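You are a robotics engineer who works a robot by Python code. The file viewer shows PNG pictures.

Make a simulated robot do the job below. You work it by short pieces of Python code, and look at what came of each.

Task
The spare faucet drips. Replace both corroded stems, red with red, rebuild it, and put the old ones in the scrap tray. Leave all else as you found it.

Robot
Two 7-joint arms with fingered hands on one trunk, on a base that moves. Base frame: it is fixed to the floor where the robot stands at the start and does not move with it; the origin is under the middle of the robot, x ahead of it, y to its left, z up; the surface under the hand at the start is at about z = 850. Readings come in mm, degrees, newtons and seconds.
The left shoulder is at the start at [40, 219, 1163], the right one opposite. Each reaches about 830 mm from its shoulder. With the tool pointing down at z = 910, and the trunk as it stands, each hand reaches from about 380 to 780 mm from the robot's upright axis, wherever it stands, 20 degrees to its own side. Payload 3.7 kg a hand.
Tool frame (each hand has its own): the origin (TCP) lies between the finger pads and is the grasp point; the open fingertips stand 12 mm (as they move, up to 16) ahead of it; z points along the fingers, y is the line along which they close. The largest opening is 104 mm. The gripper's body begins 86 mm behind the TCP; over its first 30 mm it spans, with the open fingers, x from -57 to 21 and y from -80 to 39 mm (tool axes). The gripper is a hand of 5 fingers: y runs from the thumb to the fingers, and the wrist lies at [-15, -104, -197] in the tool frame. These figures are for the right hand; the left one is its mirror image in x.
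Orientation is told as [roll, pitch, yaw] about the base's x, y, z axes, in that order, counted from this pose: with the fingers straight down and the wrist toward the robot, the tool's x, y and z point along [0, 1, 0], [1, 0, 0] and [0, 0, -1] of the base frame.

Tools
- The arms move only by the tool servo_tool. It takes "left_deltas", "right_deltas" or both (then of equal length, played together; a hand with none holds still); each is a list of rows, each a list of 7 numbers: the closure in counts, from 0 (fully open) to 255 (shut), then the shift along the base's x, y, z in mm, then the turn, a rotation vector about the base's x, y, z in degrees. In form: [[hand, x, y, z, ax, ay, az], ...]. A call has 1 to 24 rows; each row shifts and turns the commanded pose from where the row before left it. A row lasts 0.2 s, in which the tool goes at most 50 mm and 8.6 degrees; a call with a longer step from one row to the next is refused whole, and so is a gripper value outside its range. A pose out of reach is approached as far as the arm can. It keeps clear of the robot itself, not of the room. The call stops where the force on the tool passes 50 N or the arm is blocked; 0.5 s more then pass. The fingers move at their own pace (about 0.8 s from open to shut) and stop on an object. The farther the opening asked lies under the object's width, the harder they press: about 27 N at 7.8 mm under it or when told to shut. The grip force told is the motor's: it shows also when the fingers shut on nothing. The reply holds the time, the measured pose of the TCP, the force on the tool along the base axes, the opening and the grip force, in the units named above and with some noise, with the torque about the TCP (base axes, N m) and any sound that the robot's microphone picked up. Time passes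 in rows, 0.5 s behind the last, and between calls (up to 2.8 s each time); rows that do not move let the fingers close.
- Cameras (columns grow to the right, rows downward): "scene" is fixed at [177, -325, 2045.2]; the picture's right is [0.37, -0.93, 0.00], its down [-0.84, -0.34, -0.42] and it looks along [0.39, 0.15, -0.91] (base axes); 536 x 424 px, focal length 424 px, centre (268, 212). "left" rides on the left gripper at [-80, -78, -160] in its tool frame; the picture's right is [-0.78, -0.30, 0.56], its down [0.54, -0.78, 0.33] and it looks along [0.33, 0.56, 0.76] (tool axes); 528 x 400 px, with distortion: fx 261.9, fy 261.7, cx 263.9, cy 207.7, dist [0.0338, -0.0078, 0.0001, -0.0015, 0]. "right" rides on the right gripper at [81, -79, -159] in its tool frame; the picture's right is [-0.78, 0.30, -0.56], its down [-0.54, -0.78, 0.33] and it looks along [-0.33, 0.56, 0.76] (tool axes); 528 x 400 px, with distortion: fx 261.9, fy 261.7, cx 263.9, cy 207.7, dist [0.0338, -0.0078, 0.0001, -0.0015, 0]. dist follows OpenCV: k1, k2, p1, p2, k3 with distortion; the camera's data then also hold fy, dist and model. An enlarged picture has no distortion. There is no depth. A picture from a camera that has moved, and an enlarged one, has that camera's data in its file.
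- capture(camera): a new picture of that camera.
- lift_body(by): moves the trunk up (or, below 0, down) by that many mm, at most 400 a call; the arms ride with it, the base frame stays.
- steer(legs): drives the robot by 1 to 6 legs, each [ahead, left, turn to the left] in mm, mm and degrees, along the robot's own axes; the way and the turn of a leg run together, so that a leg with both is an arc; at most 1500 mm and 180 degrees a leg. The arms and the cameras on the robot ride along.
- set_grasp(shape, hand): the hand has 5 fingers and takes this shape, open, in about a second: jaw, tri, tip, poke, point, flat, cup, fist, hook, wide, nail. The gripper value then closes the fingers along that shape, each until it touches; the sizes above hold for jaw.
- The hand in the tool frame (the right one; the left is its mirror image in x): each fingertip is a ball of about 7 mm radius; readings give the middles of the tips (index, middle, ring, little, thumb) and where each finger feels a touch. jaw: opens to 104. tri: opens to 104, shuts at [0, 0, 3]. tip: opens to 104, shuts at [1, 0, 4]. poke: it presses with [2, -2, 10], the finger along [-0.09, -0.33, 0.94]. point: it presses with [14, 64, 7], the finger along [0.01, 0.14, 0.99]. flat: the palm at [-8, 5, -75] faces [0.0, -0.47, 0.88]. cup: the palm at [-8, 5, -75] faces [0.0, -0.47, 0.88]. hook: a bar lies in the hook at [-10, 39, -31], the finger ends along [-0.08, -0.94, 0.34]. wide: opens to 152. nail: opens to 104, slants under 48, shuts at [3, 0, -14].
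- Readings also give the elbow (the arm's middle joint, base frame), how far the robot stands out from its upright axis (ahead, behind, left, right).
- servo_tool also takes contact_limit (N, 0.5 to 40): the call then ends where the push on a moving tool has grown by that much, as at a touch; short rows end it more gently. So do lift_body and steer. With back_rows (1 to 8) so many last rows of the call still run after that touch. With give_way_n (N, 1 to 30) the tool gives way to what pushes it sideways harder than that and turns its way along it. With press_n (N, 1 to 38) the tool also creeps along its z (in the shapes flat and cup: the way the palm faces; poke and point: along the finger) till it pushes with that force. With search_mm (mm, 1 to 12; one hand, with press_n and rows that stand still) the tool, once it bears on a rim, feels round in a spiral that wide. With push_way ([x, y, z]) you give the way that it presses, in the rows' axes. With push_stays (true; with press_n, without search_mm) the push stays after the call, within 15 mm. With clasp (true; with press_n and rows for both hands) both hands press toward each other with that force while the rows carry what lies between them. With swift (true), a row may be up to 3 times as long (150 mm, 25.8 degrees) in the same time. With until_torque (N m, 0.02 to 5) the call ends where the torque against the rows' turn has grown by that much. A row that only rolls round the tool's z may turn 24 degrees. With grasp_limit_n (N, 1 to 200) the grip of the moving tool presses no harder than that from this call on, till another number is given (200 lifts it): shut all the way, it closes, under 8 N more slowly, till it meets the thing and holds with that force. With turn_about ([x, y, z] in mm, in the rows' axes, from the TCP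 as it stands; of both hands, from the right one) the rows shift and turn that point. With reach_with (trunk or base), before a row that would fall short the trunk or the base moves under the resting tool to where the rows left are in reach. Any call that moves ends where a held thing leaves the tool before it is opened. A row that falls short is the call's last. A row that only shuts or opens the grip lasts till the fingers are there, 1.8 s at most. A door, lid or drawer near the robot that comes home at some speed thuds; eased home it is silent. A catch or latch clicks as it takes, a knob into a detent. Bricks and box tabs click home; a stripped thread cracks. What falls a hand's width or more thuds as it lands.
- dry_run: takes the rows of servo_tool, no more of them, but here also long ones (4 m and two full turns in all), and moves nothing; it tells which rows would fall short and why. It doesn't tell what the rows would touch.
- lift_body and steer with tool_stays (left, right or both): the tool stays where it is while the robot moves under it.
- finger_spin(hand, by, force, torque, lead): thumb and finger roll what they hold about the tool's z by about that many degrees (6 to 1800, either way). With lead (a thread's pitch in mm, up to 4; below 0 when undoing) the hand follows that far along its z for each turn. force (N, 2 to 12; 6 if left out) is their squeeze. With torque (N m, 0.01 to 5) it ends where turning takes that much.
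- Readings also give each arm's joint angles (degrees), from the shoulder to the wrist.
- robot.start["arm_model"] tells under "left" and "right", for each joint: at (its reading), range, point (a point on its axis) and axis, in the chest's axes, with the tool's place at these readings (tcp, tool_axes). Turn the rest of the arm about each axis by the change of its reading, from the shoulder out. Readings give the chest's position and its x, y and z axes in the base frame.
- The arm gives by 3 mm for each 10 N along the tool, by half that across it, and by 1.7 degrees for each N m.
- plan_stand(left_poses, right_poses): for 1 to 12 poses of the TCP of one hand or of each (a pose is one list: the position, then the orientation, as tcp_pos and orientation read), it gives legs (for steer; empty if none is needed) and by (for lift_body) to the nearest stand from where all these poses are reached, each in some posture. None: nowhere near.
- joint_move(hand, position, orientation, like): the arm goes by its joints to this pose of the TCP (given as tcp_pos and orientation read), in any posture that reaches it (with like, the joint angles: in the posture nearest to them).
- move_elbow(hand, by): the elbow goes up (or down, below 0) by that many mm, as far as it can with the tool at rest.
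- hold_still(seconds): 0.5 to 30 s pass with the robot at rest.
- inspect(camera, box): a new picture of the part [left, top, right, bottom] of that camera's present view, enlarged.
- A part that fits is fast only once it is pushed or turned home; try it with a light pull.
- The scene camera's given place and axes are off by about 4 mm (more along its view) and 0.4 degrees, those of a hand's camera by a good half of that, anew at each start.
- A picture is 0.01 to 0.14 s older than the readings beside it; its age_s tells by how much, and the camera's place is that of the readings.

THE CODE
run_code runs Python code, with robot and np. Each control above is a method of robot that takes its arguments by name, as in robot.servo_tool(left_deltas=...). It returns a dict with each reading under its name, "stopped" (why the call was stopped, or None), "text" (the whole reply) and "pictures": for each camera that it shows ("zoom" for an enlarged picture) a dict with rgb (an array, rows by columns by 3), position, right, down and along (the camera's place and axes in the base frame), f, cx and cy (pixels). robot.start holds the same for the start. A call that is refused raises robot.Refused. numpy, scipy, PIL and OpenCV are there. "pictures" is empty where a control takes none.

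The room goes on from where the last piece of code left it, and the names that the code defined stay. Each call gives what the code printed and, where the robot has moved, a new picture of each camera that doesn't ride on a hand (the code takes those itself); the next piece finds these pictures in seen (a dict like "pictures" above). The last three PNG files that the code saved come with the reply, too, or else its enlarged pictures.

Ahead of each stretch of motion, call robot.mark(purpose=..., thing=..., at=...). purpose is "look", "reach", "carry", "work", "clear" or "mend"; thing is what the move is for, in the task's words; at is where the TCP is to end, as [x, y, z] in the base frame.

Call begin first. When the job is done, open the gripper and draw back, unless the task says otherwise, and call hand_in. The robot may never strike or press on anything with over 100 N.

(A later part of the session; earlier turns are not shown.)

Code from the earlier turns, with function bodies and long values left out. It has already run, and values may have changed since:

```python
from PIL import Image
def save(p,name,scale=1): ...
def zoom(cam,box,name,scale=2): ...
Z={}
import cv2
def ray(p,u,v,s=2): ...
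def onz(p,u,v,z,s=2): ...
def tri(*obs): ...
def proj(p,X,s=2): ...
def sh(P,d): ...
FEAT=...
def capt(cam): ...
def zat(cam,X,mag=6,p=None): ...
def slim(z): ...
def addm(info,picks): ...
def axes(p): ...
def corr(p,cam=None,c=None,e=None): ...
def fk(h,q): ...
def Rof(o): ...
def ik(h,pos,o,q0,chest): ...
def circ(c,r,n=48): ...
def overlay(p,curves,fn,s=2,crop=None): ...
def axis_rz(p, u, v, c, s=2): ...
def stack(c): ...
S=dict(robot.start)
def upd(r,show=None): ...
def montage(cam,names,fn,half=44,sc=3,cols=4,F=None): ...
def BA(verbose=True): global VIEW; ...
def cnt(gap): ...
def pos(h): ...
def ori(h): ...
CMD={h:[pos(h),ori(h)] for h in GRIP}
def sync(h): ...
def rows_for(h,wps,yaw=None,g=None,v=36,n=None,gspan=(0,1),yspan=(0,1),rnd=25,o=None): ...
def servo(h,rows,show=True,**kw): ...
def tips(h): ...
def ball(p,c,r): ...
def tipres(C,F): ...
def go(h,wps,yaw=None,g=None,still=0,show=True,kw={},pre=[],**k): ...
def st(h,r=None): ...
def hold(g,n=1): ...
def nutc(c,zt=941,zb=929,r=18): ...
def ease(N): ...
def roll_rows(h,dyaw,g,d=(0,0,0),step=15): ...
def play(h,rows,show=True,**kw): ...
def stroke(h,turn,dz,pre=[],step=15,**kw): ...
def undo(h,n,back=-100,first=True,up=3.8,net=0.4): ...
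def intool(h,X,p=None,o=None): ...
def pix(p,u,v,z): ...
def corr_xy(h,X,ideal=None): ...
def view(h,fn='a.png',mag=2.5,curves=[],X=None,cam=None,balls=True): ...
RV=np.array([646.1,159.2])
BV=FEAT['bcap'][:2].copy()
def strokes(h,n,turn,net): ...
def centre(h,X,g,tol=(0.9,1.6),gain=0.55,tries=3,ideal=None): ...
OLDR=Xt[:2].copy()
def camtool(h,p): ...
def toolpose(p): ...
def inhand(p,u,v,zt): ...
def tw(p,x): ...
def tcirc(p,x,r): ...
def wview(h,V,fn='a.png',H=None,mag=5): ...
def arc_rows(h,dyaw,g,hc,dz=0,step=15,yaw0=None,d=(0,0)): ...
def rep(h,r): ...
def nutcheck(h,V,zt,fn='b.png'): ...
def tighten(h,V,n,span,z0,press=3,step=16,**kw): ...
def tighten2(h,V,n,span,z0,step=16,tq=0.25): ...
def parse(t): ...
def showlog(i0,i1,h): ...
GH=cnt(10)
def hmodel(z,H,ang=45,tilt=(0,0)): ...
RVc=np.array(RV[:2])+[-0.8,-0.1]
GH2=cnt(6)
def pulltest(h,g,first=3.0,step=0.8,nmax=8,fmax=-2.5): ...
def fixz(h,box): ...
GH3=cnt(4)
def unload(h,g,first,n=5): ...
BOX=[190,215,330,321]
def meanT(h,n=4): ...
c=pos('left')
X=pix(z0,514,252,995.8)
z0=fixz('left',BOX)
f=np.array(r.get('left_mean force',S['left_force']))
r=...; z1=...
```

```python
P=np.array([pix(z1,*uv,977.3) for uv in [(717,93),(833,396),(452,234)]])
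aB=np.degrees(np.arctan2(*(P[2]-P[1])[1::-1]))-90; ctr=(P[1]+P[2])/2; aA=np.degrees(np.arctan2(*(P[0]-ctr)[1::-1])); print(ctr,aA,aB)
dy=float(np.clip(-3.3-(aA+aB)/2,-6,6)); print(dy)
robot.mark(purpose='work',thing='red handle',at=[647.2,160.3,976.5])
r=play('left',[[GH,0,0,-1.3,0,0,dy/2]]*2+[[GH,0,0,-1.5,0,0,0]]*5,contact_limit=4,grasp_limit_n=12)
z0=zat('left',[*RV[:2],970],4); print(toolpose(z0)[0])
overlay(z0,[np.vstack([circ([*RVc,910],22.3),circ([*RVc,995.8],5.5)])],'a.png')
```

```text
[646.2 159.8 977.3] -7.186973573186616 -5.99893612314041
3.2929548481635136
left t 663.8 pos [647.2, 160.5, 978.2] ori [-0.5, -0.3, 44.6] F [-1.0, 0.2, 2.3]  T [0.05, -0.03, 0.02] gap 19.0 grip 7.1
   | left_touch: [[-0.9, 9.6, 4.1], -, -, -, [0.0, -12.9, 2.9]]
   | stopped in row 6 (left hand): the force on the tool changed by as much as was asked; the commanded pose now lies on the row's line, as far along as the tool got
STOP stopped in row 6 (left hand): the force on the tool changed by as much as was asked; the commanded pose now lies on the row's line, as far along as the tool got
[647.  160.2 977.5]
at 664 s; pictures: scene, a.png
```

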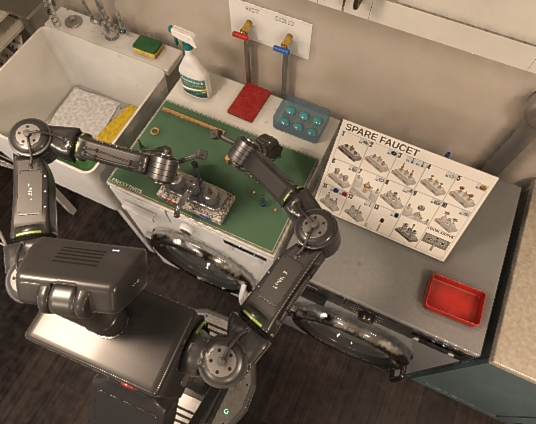

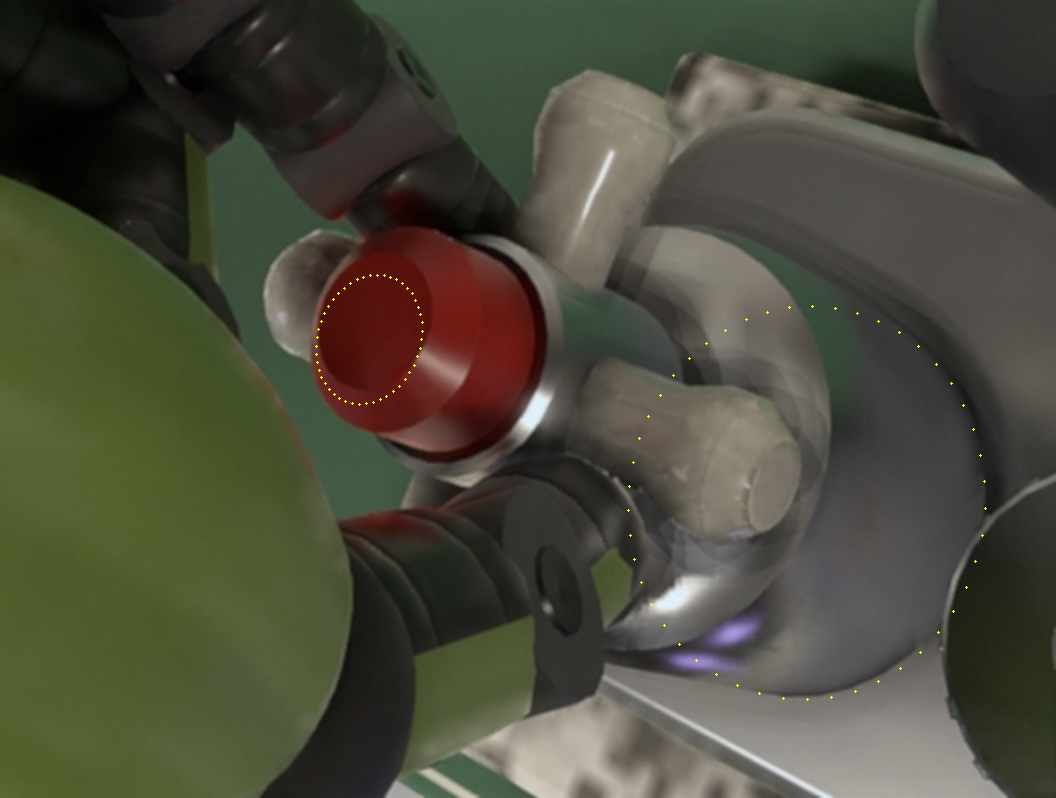

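```python
robot.mark(purpose='clear',thing='red handle',at=[*OLDR[:2],962])
c=CMD['left'][0].copy()
r=play('left',[[cnt(34),0,0,0.5,0,0,0]],show=False)
r=go('left',[[c[0],c[1],1024],[OLDR[0],OLDR[1],1015],[OLDR[0],OLDR[1],962]],yaw=-20,g=cnt(30),gspan=(0.3,0.9),yspan=(0.18,0.95),rnd=22)
zl=view('left','a.png',3.0,curves=[circ([*OLDR[:2],924.4],4),circ([*OLDR[:2],862],9.3)],X=[*OLDR[:2],910])
zr=zat('right',[791,-62,885],5); overlay(zr,[circ([791,-62,898.5],5.5)],'b.png')
zs=zat('scene',[643,100,960],6); overlay(zs,[],'c.png')
```

```text
left t 669.1 pos [736.0, 341.6, 960.3] ori [-0.2, 0.0, -19.6] F [0.0, 0.2, -0.5]  T [0.0, -0.03, 0.01] gap 30.1 grip 0.1
   err [ 1.1  0.2 -1.7] [-0.2  0.   0.4]
at 670 s; pictures: scene, a.png, b.png, c.png
```

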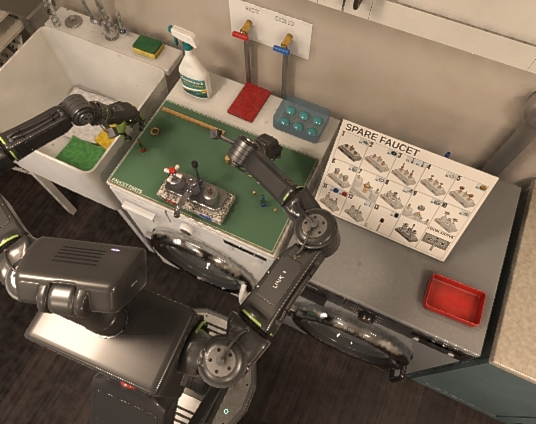

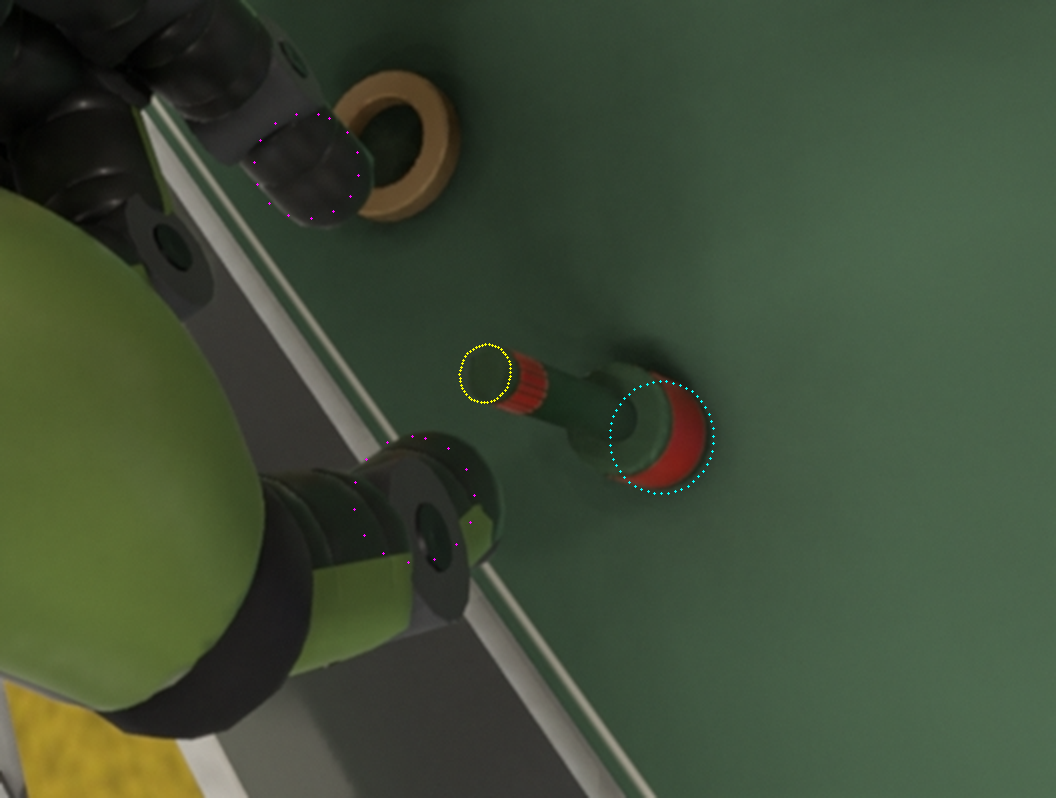

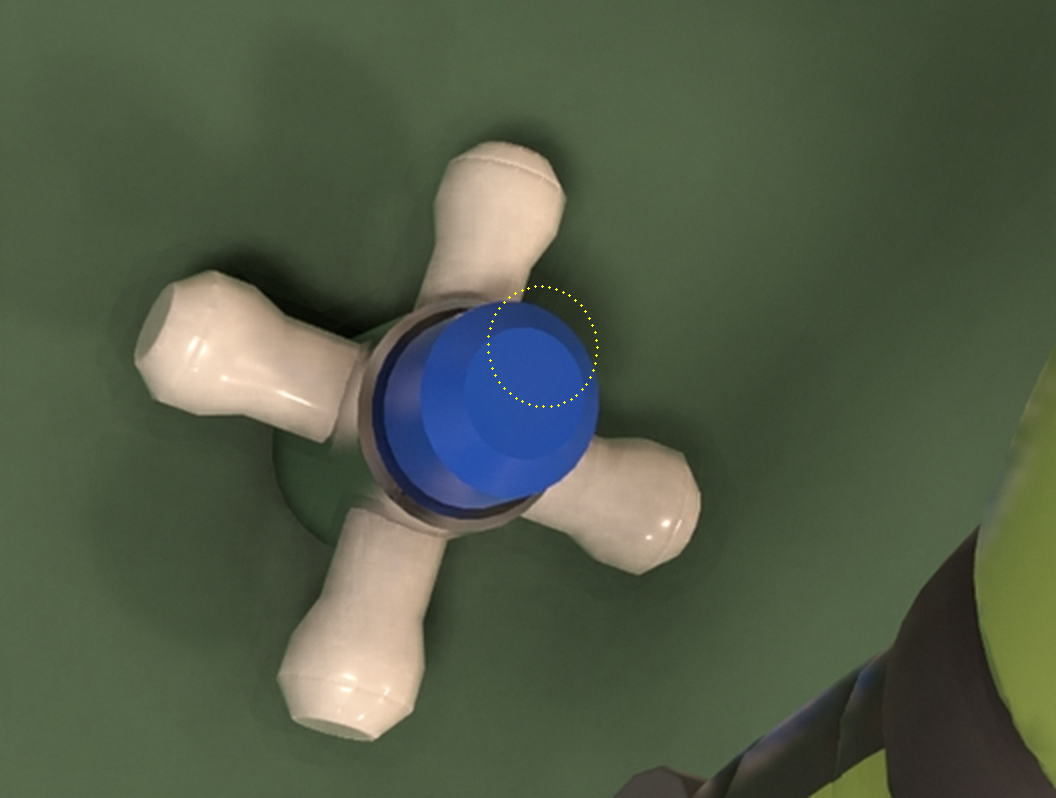

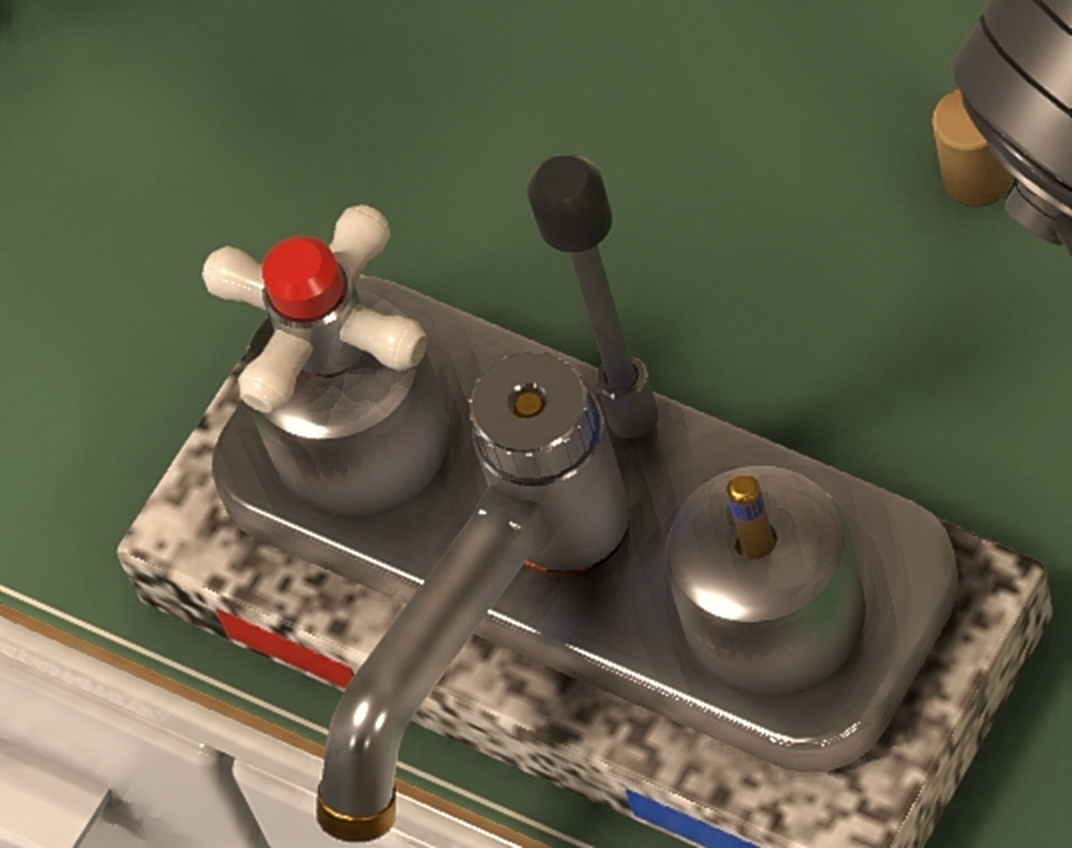

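```python
print(pix(zr,524,393,898.5))
P=np.array([pix(zr,*uv,876.5) for uv in [(499,205),(634,505),(351,668),(212,343)]])
print(P.mean(0),np.degrees(np.arctan2(*(P[0]-P[2])[1::-1])),np.degrees(np.arctan2(*(P[3]-P[1])[1::-1]))-90)
def desc(o):
    if isinstance(o,dict) and 'rgb' in o: return ('pic',o['rgb'].shape,np.round(o['position'],0),o['f'],o['cx'],o['cy'])
    if isinstance(o,dict): return {k:desc(v) for k,v in list(o.items())[:14]}
    if isinstance(o,(list,tuple)): return [desc(v) for v in o[:3]]
    return type(o).__name__
for k in ['Z','P0','VIEW','Lp','Rp','zb','z2','z3','z4','zs2']: print(k,desc(globals()[k]))
print(desc(robot.start['pictures']))
print({k:np.round(v,1) for k,v in FEAT.items()})
```

```text
[786.4 -61.2 898.5]
[786.5 -61.4 876.5] -3.698561660987491 -3.7925709926903437
Z {'Lf': ('pic', (399, 528, 3), array([ 311.,  200., 1330.]), 705.7, -84.3, 472.7), 'Rf': ('pic', (399, 528, 3), array([ 486.,  -65., 1338.]), 588.2, 605.6, 304.8), 'Sf': ('pic', (424, 536, 3), array([ 177., -325., 2045.]), 2394.3, 694.8, 350.5), 'Rs': ('pic', (399, 528, 3), array([ 486.,  -65., 1338.]), 1307.0, 605.1, 237.9), 'Rp': ('pic', (399, 528, 3), array([ 486.,  -65., 1338.]), 1315.1, 852.0, 635.3), 'Ls': ('pic', (399, 528, 3), array([ 311.,  200., 1330.]), 1754.1, 256.2, 684.9), 'S1': ('pic', (424, 536, 3), array([ 177., -325., 2045.]), 5130.6, 1636.9, 1235.7), 'S2': ('pic', (424, 536, 3), array([ 177., -325., 2045.]), 2992.8, 112.5, 332.1), 'S3': ('pic', (424, 536, 3), array([ 177., -325., 2045.]), 2394.3, -789.2, -271.4), 'Lm': ('pic', (399, 528, 3), array([ 311.,  200., 1330.]), 1319.1, -770.4, 1024.8), 'Sm': ('pic', (424, 536, 3), array([ 177., -325., 2045.]), 2522.3, 405.0, 581.2), 'Rm': ('pic', (399, 528, 3), array([ 486.,  -65., 1338.]), 956.2, 530.9, -8.5), 'Lb':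 ('pic', (399, 528, 3), array([ 311.,  200., 1330.]), 1634.5, -665.7, 1061.1)}
P0 {'scene': ('pic', (424, 536, 3), array([ 177., -325., 2045.]), 423.5, 268.0, 212.0), 'left': ('pic', (400, 528, 3), array([ 311.,  200., 1330.]), 261.9, 263.9, 207.7), 'right': ('pic', (400, 528, 3), array([ 486.,  -65., 1338.]), 261.9, 263.9, 207.7)}
VIEW {('left', np.float64(311.4), np.float64(200.4), np.float64(1330.2)): 'ndarray', ('left', np.float64(490.5), np.float64(201.4), np.float64(1330.2)): 'ndarray', ('left', np.float64(640.2), np.float64(51.3), np.float64(1169.8)): 'ndarray', ('left', np.float64(640.9), np.float64(47.4), np.float64(1250.2)): 'ndarray', ('right', np.float64(486.3), np.float64(-65.1), np.float64(1338.4)): 'ndarray', ('right', np.float64(648.7), np.float64(154.1), np.float64(1221.9)): 'ndarray', ('right', np.float64(666.8), np.float64(-63.7), np.float64(1339.4)): 'ndarray'}
Lp [['int', 'int', 'int'], ['int', 'int', 'int'], ['int', 'int', 'int']]
Rp [['int', 'int', 'int'], ['int', 'int', 'int'], ['int', 'int', 'int']]
zb ('pic', (399, 528, 3), array([ 641.,   47., 1250.]), 1058.8, -521.3, -270.0)
z2 ('pic', (399, 528, 3), array([ 560.,  123., 1145.]), 1307.8, 302.9, -65.7)
z3 ('pic', (399, 528, 3), array([ 675.,   52., 1108.]), 784.5, 233.6, 52.9)
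z4 ('pic', (399, 528, 3), array([ 537.,  129., 1098.]), 788.9, 236.4, 47.6)
zs2 ('pic', (424, 536, 3), array([ 177., -325., 2045.]), 3783.4, 1098.8, 511.3)
{'scene': ('pic', (424, 536, 3), array([ 177., -325., 2045.]), 423.5, 268.0, 212.0), 'right': ('pic', (400, 528, 3), array([ 486.,  -65., 1338.]), 261.9, 263.9, 207.7), 'left': ('pic', (400, 528, 3), array([ 311.,  200., 1330.]), 261.9, 263.9, 207.7)}
{'peg1': array([724.1, -60.6, 873.7]), 'peg2': array([ 694.4, -143.9,  873.6]), 'bigpeg': array([800.7,  60.5, 892.1]), 'holepeg': array([887.6,   0.5, 884.1]), 'rstem': array([816.4, 339.9, 924.4]), 'bstem': array([ 789.1, -159.3,  924.4]), 'rcap': array([646.1, 159.1, 995.7]), 'bcap': array([639.5,  39.3, 995.8]), 'snut': array([642.8,  99.2, 974.2]), 'cFL': array([949.4, 369.2, 862.1]), 'cNR': array([ 566. , -182.9,  862. ]), 'cFR': array([ 917.6, -202.8,  862.3]), 'cNL': array([597.3, 388.2, 862.1])}
at 670 s; pictures: none, as the robot has not moved
```

```python
HB=np.array([786.5,-61.3,898.5])
print(pos('right'),CMD['right']); CMD['right'][0][2]=963.0
robot.mark(purpose='reach',thing='blue handle',at=[*HB[:2],881])
r=go('right',[[*HB[:2],914]],yaw=-48.7,g=cnt(42),gspan=(0,0.8),show=False)
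r=go('right',[[*HB[:2],881]],n=5,kw=dict(contact_limit=5))
z=view('right','a.png',3.0,curves=[circ(HB,5.5)])
print(intool('right',HB),S['right_fingertips'])
```

```text
[791.6 -62.  962. ] [array([791., -62., 965.]), array([  0.,   0., -10.])]
right t 674.2 pos [787.2, -61.0, 880.0] ori [-0.1, -0.1, -49.3] F [0.4, -0.1, -0.5]  T [0.0, 0.04, 0.03] gap 43.3 grip 0.1
   err [ 0.7  0.3 -1. ] [-0.1 -0.1 -0.6]
[ -0.8  -0.2 -18.5] [[-0.1, 27.6, 4.7], [-8.7, -3.7, -47.5], [-24.4, -7.1, -54.9], [-37.2, -8.2, -60.4], [0.4, -28.6, 2.9]]
at 674 s; pictures: scene, a.png
```

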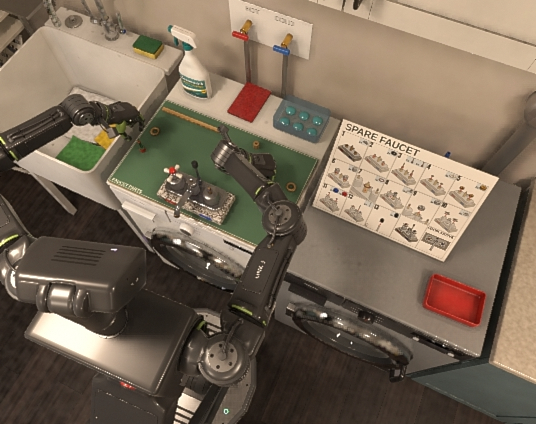

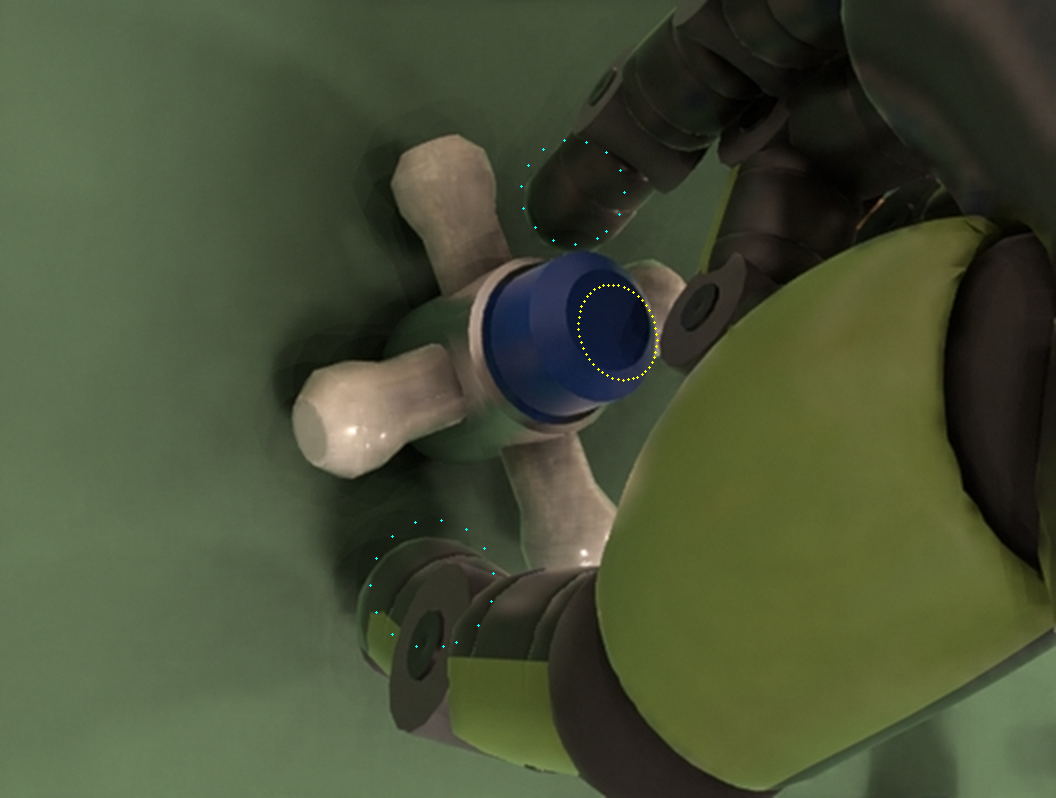

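```python
r=play('right',hold(GH),grasp_limit_n=14)
z=view('right','a.png',4.0,balls=False,X=pos('right'))
HB2=np.array([0.8,-1.0,pos('right')[2]-898.5])
overlay(z,hmodel(z,HB2),'a.png'); print(S['right_fingertips'],HB2)
```

```text
right t 675.3 pos [787.2, -60.9, 879.5] ori [-0.1, -0.1, -49.1] F [0.4, -0.6, 0.0] ('mean', [0.04, -0.24, -0.1]) T [-0.02, 0.0, 0.0] gap 23.0 grip 7.0
   | right_touch: [[1.4, 11.2, 2.8], -, -, -, [0.3, -11.4, 1.8]]
[[1.4, 16.5, 2.0], [-9.3, -3.6, -51.9], [-25.6, -7.1, -59.5], [-36.5, -8.1, -65.6], [0.2, -16.9, 1.7]] [  0.8  -1.  -19. ]
at 675 s; pictures: scene, a.png
```

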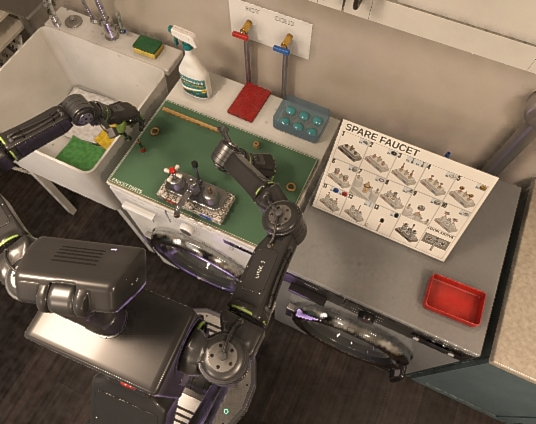

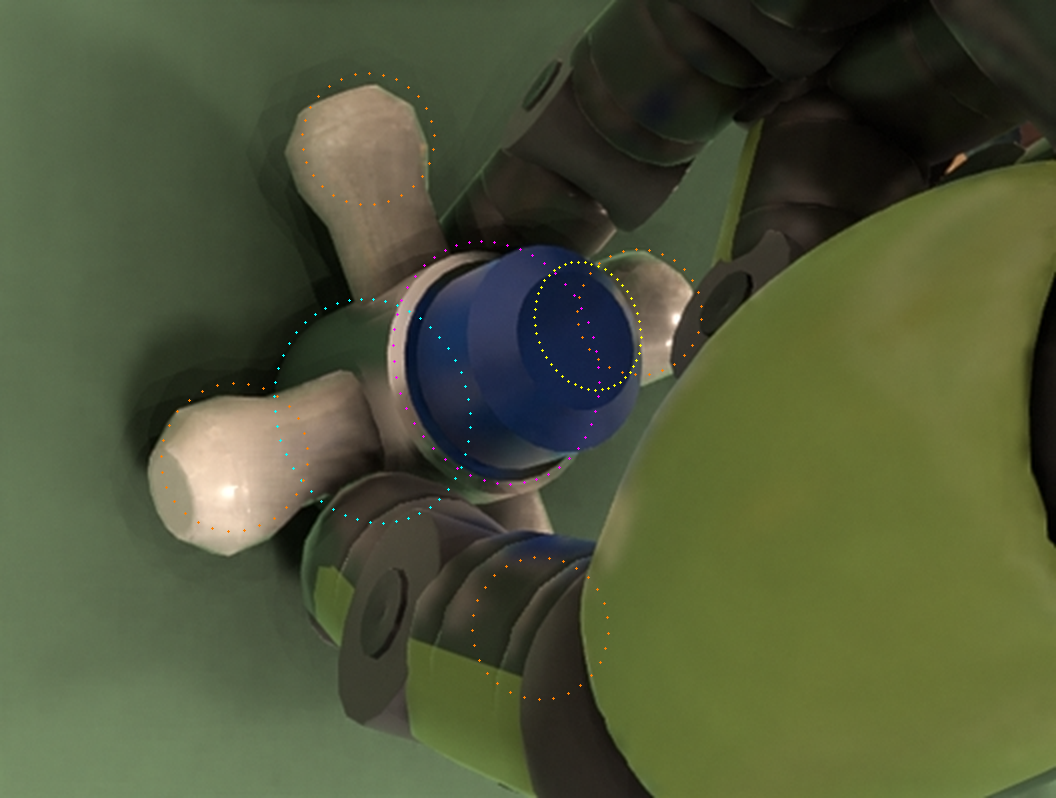

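```python
HB2=inhand(z,576,340,-18.6); print(HB2)
T=np.array(BV[:2])-(Rof([0,0,-48.5])@HB2)[:2]
robot.mark(purpose='carry',thing='blue handle',at=[*T,977.5])
c=CMD['right'][0].copy()
r=go('right',[[c[0],c[1],950],[T[0]+38,T[1]-34,1014],[*T,1014],[*T,1001]],yaw=-48.5,rnd=18)
z=zat('right',[*BV[:2],985],4); w=tw(z,HB2+[0,0,36.5]); print('off',w[:2]-BV[:2],w[2]); print(S['right_fingertips'])
overlay(z,hmodel(z,HB2)+[np.vstack([circ([*BV[:2],948],5),circ([*BV[:2],910],22.3)])],'a.png')
```

```text
[  1.3  -2.6 -18.6]
right t 677.7 pos [638.5, 38.9, 1001.8] ori [-0.2, -0.2, -48.8] F [-0.3, 0.5, -0.9]  T [0.0, 0.0, -0.01] gap 17.5 grip 13.9
   | right_touch: [[1.6, 11.8, 4.3], -, -, -, [0.4, -10.4, 3.3]]
   err [-1.7  2.4  0.8] [-0.2 -0.2 -0.3]
off [-0.4  2. ] 984.0374406470892
[[0.4, 15.1, 4.1], [-8.4, -3.3, -58.7], [-25.0, -3.5, -64.9], [-37.6, -5.2, -69.5], [0.0, -15.8, 2.7]]
at 678 s; pictures: scene, a.png
```

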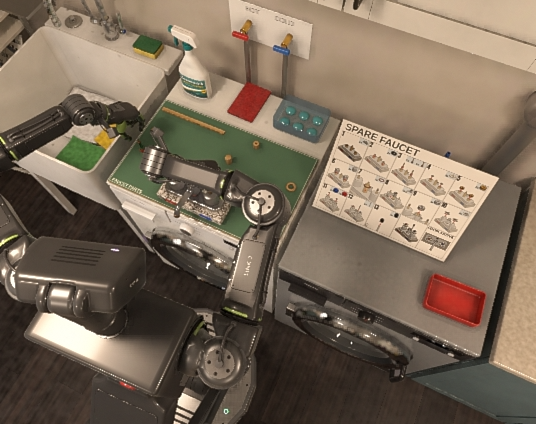

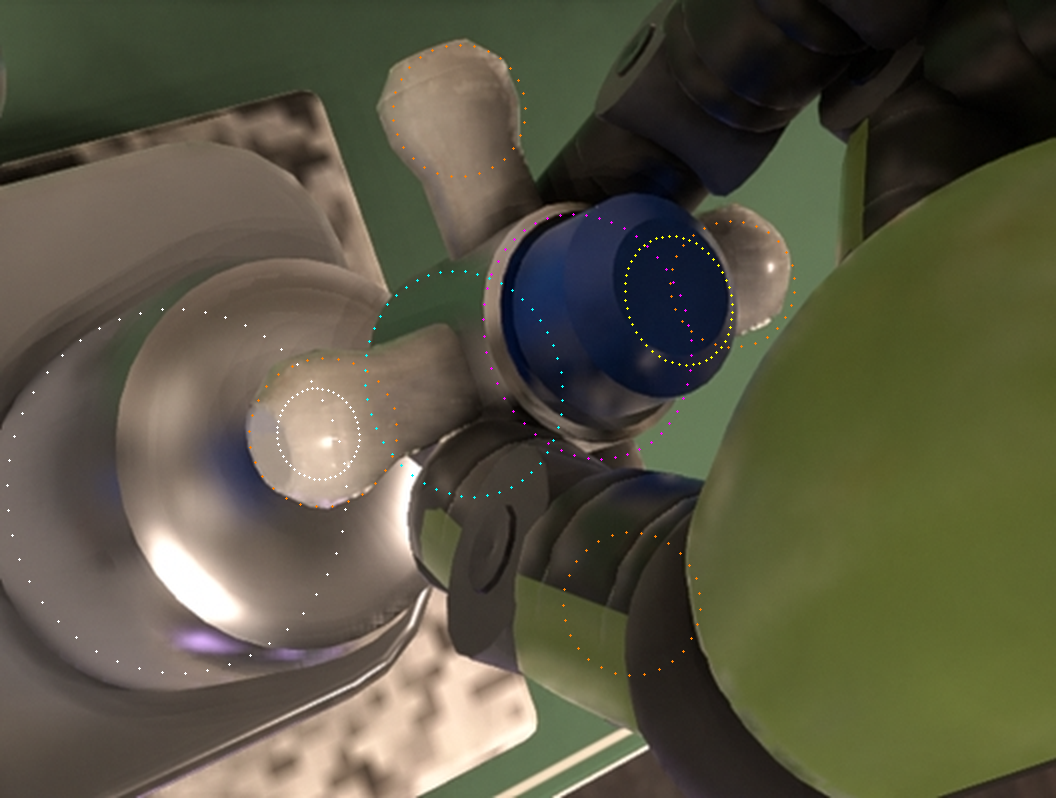

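```python
HB2=inhand(z,672,287,-18.6); print(HB2)
z=zat('right',[*BV[:2],960],3); w=tw(z,HB2+[0,0,36.5]); print('off',w[:2]-BV[:2],w[2],toolpose(z)[0])
overlay(z,hmodel(z,HB2)+[np.vstack([circ([*BV[:2],948],5),circ([*BV[:2],910],22.3),circ(FEAT['snut'],4),circ(FEAT['snut'],16.5)])],'a.png')
```

```text
[  2.4  -1.9 -18.6]
off [0.8 2.2] 984.0360078176443 [ 639.8   38.5 1001.9]
at 678 s; pictures: a.png
```

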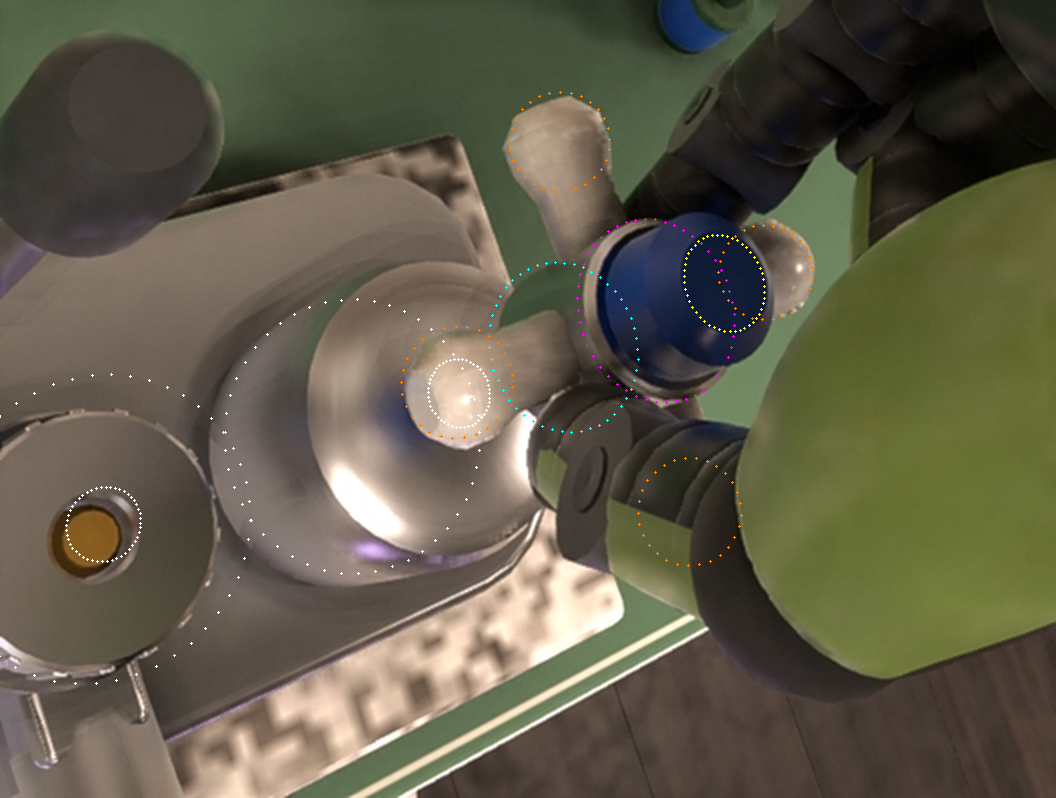

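```python
print(pix(z,97,540,974.2)-FEAT['snut'])
r=play('right',[[GH,-0.5,-0.3,-1.5,0,0,0]]+[[GH,0,0,-3,0,0,0]]*9,contact_limit=3)
z=zat('right',[*BV[:2],965],3); w=tw(z,HB2+[0,0,36.5]); print('off',w[:2]-BV[:2],w[2],toolpose(z)[0])
overlay(z,hmodel(z,HB2)+[np.vstack([circ([*BV[:2],910],22.3),circ(FEAT['snut'],4),circ([*BV[:2],995.8],5.5)])],'a.png')
```

```text
[-1.3  1.3  0. ]
right t 679.2 pos [638.9, 37.6, 992.8] ori [-0.2, -0.1, -48.7] F [-0.9, 0.7, -1.0]  T [-0.01, -0.03, 0.0] gap 17.3 grip 14.1
   | right_touch: [[0.9, 10.8, 3.5], -, -, -, [1.4, -10.9, 2.5]]
   | stopped in row 5 (right hand): the force on the tool changed by as much as was asked; the commanded pose now lies on the row's line, as far along as the tool got
STOP stopped in row 5 (right hand): the force on the tool changed by as much as was asked; the commanded pose now lies on the row's line, as far along as the tool got
off [-0.3  1.8] 974.8010036920815 [638.6  38.2 992.7]
at 679 s; pictures: scene, a.png
```

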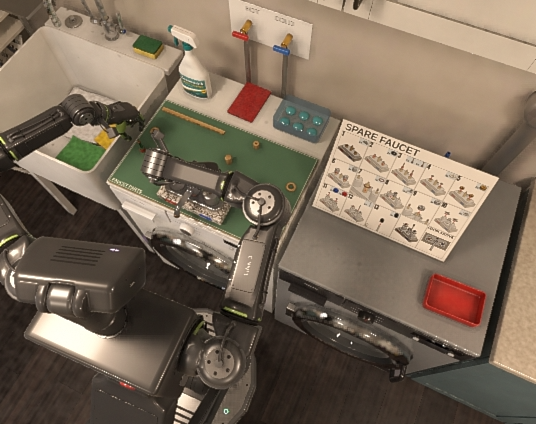

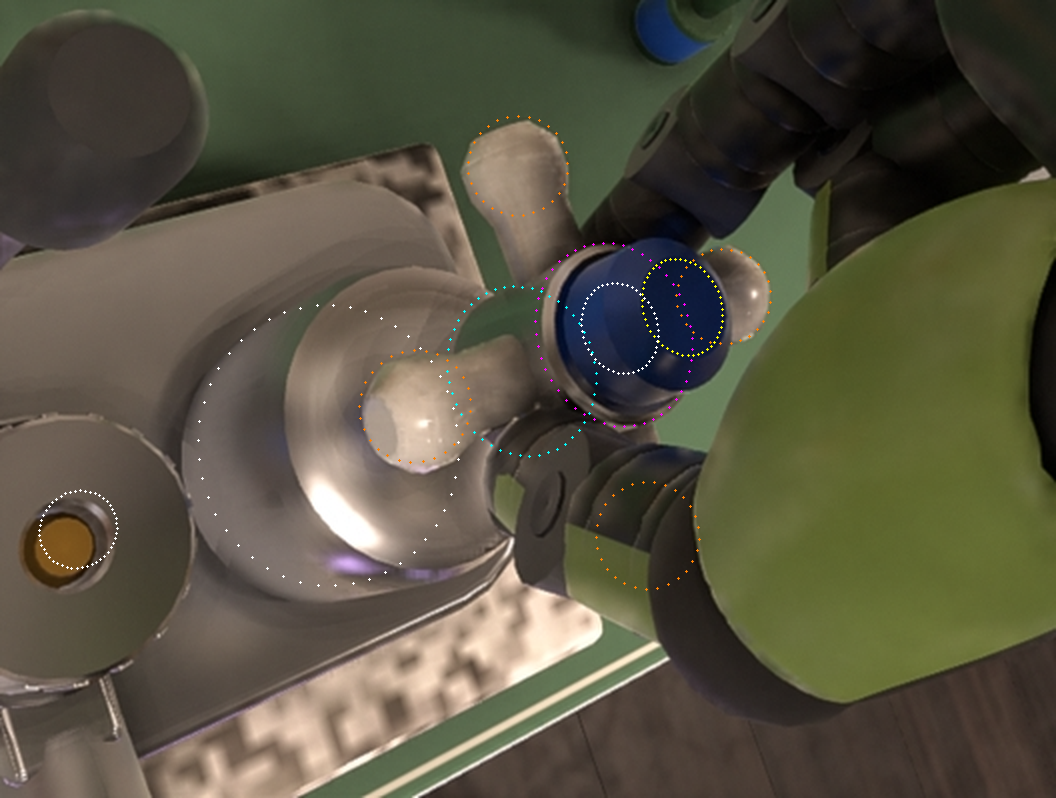

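```python
CMD['right'][1]=np.array([0,0,-48.5])
r=play('right',[[GH,-0.2,0.1,-1.5,0,0,0]]+[[GH,0,0,-3,0,0,0]]*7,contact_limit=6)
z=zat('right',[*BV[:2],965],3); w=tw(z,HB2+[0,0,36.5]); print('off',w[:2]-BV[:2],w[2],toolpose(z)[0])
BVc=np.array(BV[:2])+[-1.2,1.5]
overlay(z,hmodel(z,HB2)+[np.vstack([circ([*BVc,910],22.3),circ(FEAT['snut']+[-1.2,1.5,0],4),circ([*BVc,995.8],5.5)])],'a.png')
```

```text
right t 681.5 pos [639.6, 37.8, 976.1] ori [-0.1, -0.2, -48.7] F [-0.5, 0.4, 1.7]  T [0.03, 0.01, -0.01] gap 19.2 grip 14.4
   | right_touch: [[1.0, 10.1, 2.8], -, -, -, [0.9, -12.7, 2.9]]
   | stopped in row 8 (right hand): the force on the tool changed by as much as was asked; the commanded pose now lies on the row's line, as far along as the tool got
STOP stopped in row 8 (right hand): the force on the tool changed by as much as was asked; the commanded pose now lies on the row's line, as far along as the tool got
off [0.6 1.2] 957.3880768109939 [639.5  37.5 975.3]
at 682 s; pictures: scene, a.png
```

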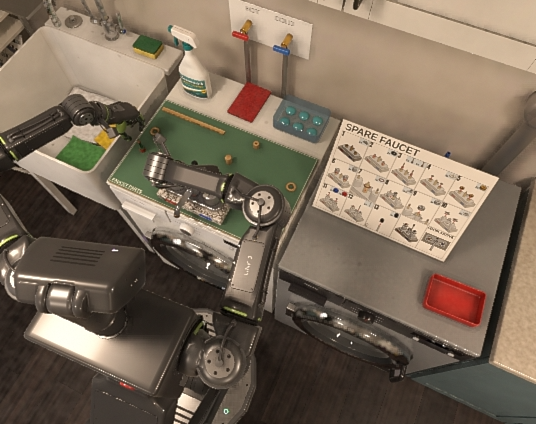

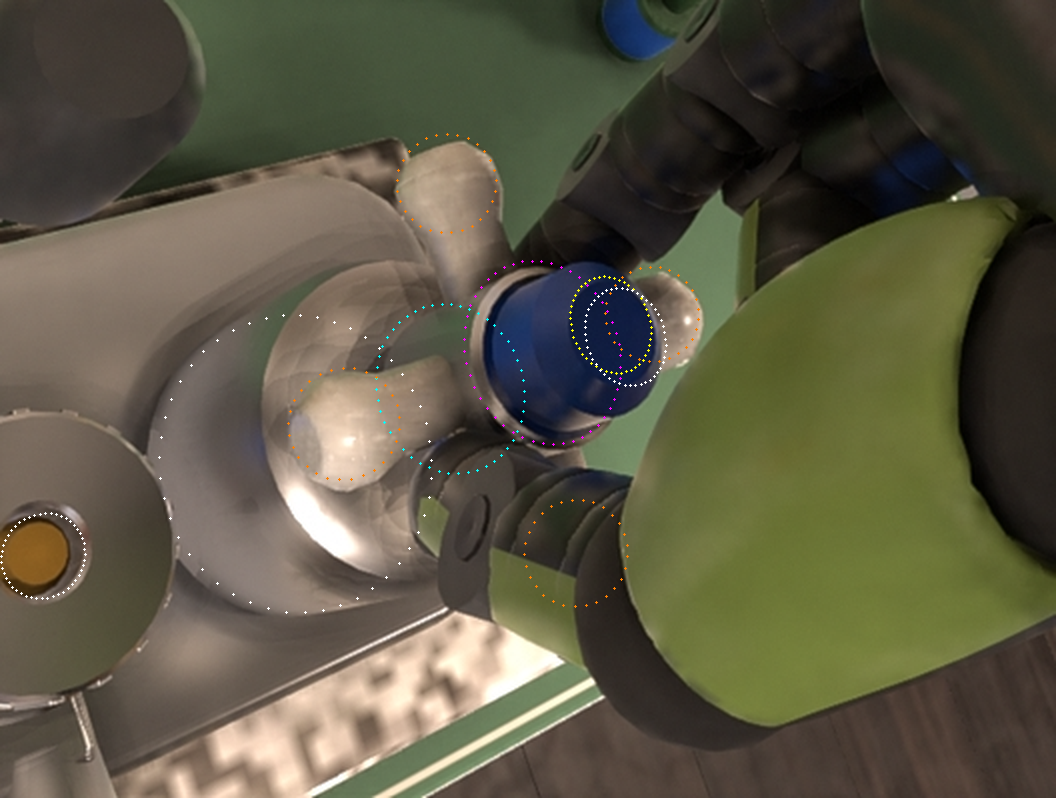

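```python
robot.mark(purpose='work',thing='blue handle',at=[639.6,37.8,975.5])
CMD['right'][1]=np.array([0,0,-48.5])
r=play('right',hold(GH2,6),press_n=13,grasp_limit_n=24)
r=unload('right',GH2,5.5)
f=np.array(r.get('right_mean force'))
if np.linalg.norm(f[:2])>1.5:
    d=np.clip(f[:2]*0.3,-1.2,1.2); r=play('right',[[GH2,float(d[0]),float(d[1]),0,0,0,0]]+hold(GH2,2),show=False); print(r.get('right_mean force'),S['right_torque'])
BOXR=[170,215,310,321]
z0=fixz('right',BOXR); print(toolpose(z0)[0],S['right_torque'])
r=play('right',[[GH2,0,0,0.6,0,0,0]]*7+hold(GH2,3),contact_limit=2.8)
z1=fixz('right',BOXR); print(toolpose(z1)[0])
for zz,fn in((z0,'a.png'),(z1,'b.png')): overlay(zz,[np.vstack([circ([*BVc,910],22.3),circ([*BVc,995.8],5.5)])],fn)
```

```text
right t 683.3 pos [639.4, 38.8, 974.0] ori [0.0, -0.3, -48.6] F [-2.5, -0.3, 12.3] ('mean', [-2.84, 1.04, 12.18]) T [0.01, 0.03, -0.03] gap 17.5 grip 23.9
   | right_touch: [[1.4, 11.0, 3.4], -, -, -, [1.3, -10.6, 1.3]]
0 [638.   37.7 977.5] F [-2.2  1.8  1.9] 24.3 16.6
1 [638.   37.7 977.9] F [-2.   1.6 -0.8] 23.9 16.6
[-0.21, 0.12, -0.48] [0.02, 0.0, 0.02]
[639.9  37.7 978.7] [0.02, 0.0, 0.02]
right t 687.9 pos [639.2, 37.5, 981.3] ori [-0.1, -0.2, -48.7] F [1.1, -0.8, 0.1] ('mean', [-0.24, 0.01, -0.38]) T [-0.02, -0.03, -0.01] gap 16.6 grip 23.3
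   | right_touch: [[0.9, 11.1, 3.7], -, -, -, [0.6, -10.9, 2.0]]
[639.4  38.3 981.7]
at 688 s; pictures: scene, a.png, b.png
```

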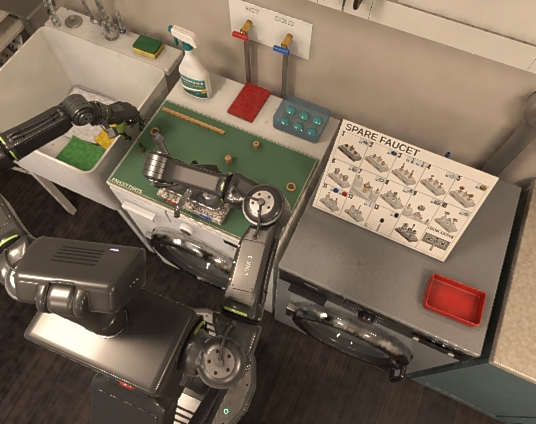

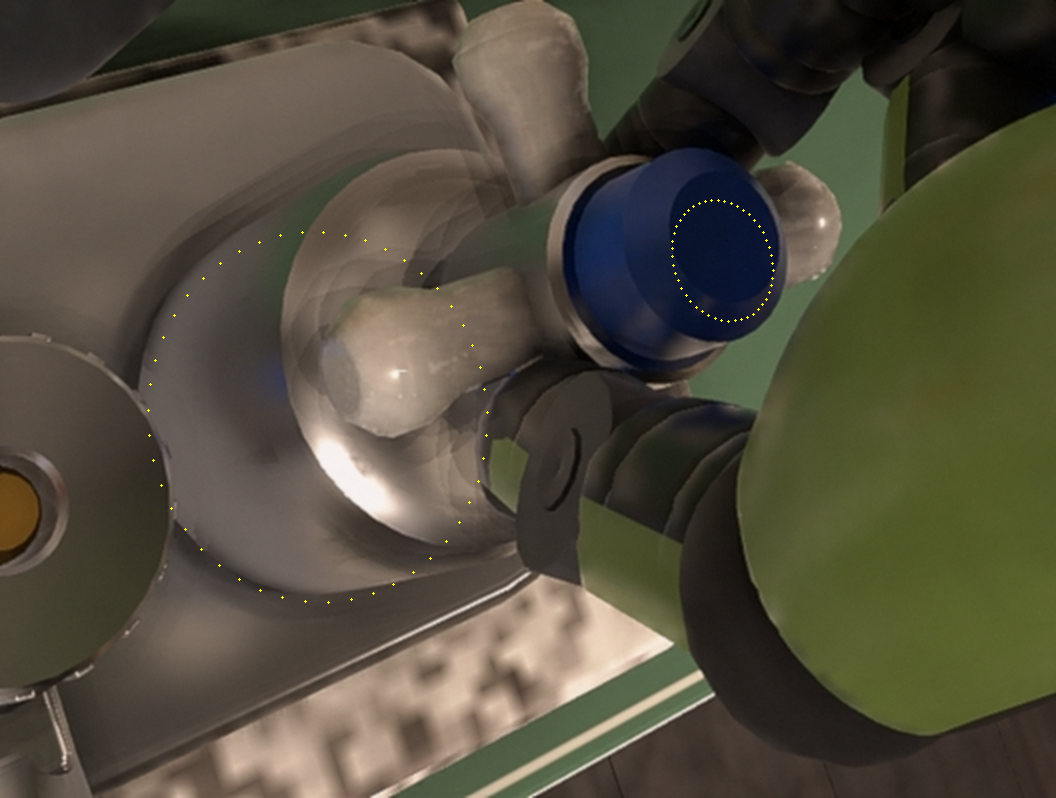

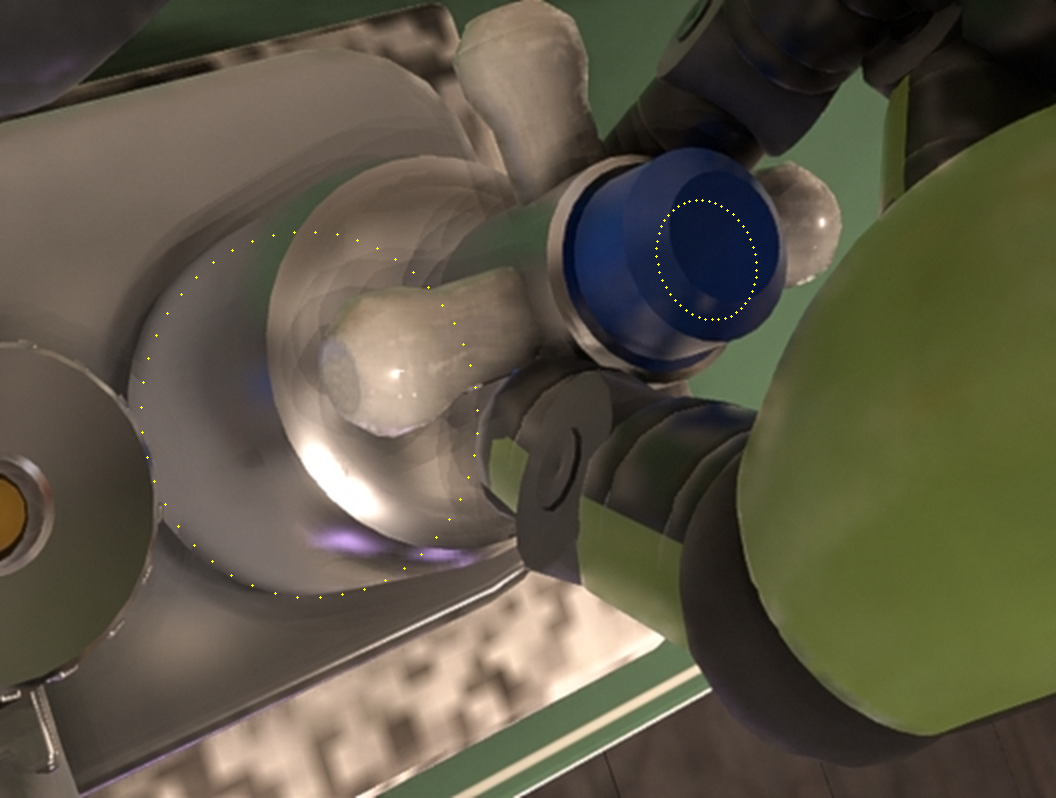

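```python
def warp_to(p,ref,s=1):
    k=ref['f']/p['f']*s
    M=np.array([[k,0,s*ref['cx']-k*p['cx']+0.5*(k-1)*0],[0,k,s*ref['cy']-k*p['cy']]])
    M[:,2]+=0.5*(k-1)
    H,W=ref['rgb'].shape[:2]
    return cv2.warpAffine(p['rgb'].astype(np.uint8),M,(W*s,H*s),flags=cv2.INTER_CUBIC)
A=warp_to(Z['Sf'],zs,2); B=warp_to(zs,zs,2)
Image.fromarray(np.hstack([A[150:560,150:700],B[150:560,150:700]])).resize((1650,615),Image.LANCZOS).save('a.png')
Image.fromarray(A).save('b.png')
def shift(A,B,box):
    l,t,r_,b=box; a=cv2.GaussianBlur(cv2.cvtColor(A,cv2.COLOR_RGB2GRAY).astype(np.float32),(0,0),1.5); bb=cv2.GaussianBlur(cv2.cvtColor(B,cv2.COLOR_RGB2GRAY).astype(np.float32),(0,0),1.5)
    res=cv2.matchTemplate(bb[t-20:b+20,l-20:r_+20],a[t:b,l:r_],cv2.TM_CCOEFF_NORMED); y,x=np.unravel_index(res.argmax(),res.shape)
    sub=lambda m,c,p_:0.5*(m-p_)/(m-2*c+p_)
    return round(x-20+sub(res[y,x-1],res[y,x],res[y,x+1]),2),round(y-20+sub(res[y-1,x],res[y,x],res[y+1,x]),2),round(float(res.max()),2)
for n,bx in dict(cap=(262,232,345,325),snut=(470,350,600,480),knob=(520,150,620,255),slab=(130,520,330,660)).items(): print(n,shift(A,B,bx))
q=corr(zs); print('px per mm up',np.array(proj(q,[646,159,996.8],2))-np.array(proj(q,[646,159,995.8],2)))
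```

```text
cap (np.float64(1.45), np.float64(-2.28), 0.94)
snut (np.float64(-19.52), np.float64(-7.94), 0.15)
knob (np.float64(0.02), np.float64(0.41), 0.99)
slab (np.float64(0.1), np.float64(-0.11), 0.99)
px per mm up [-0.8 -2.1]
at 688 s; pictures: a.png, b.png
```

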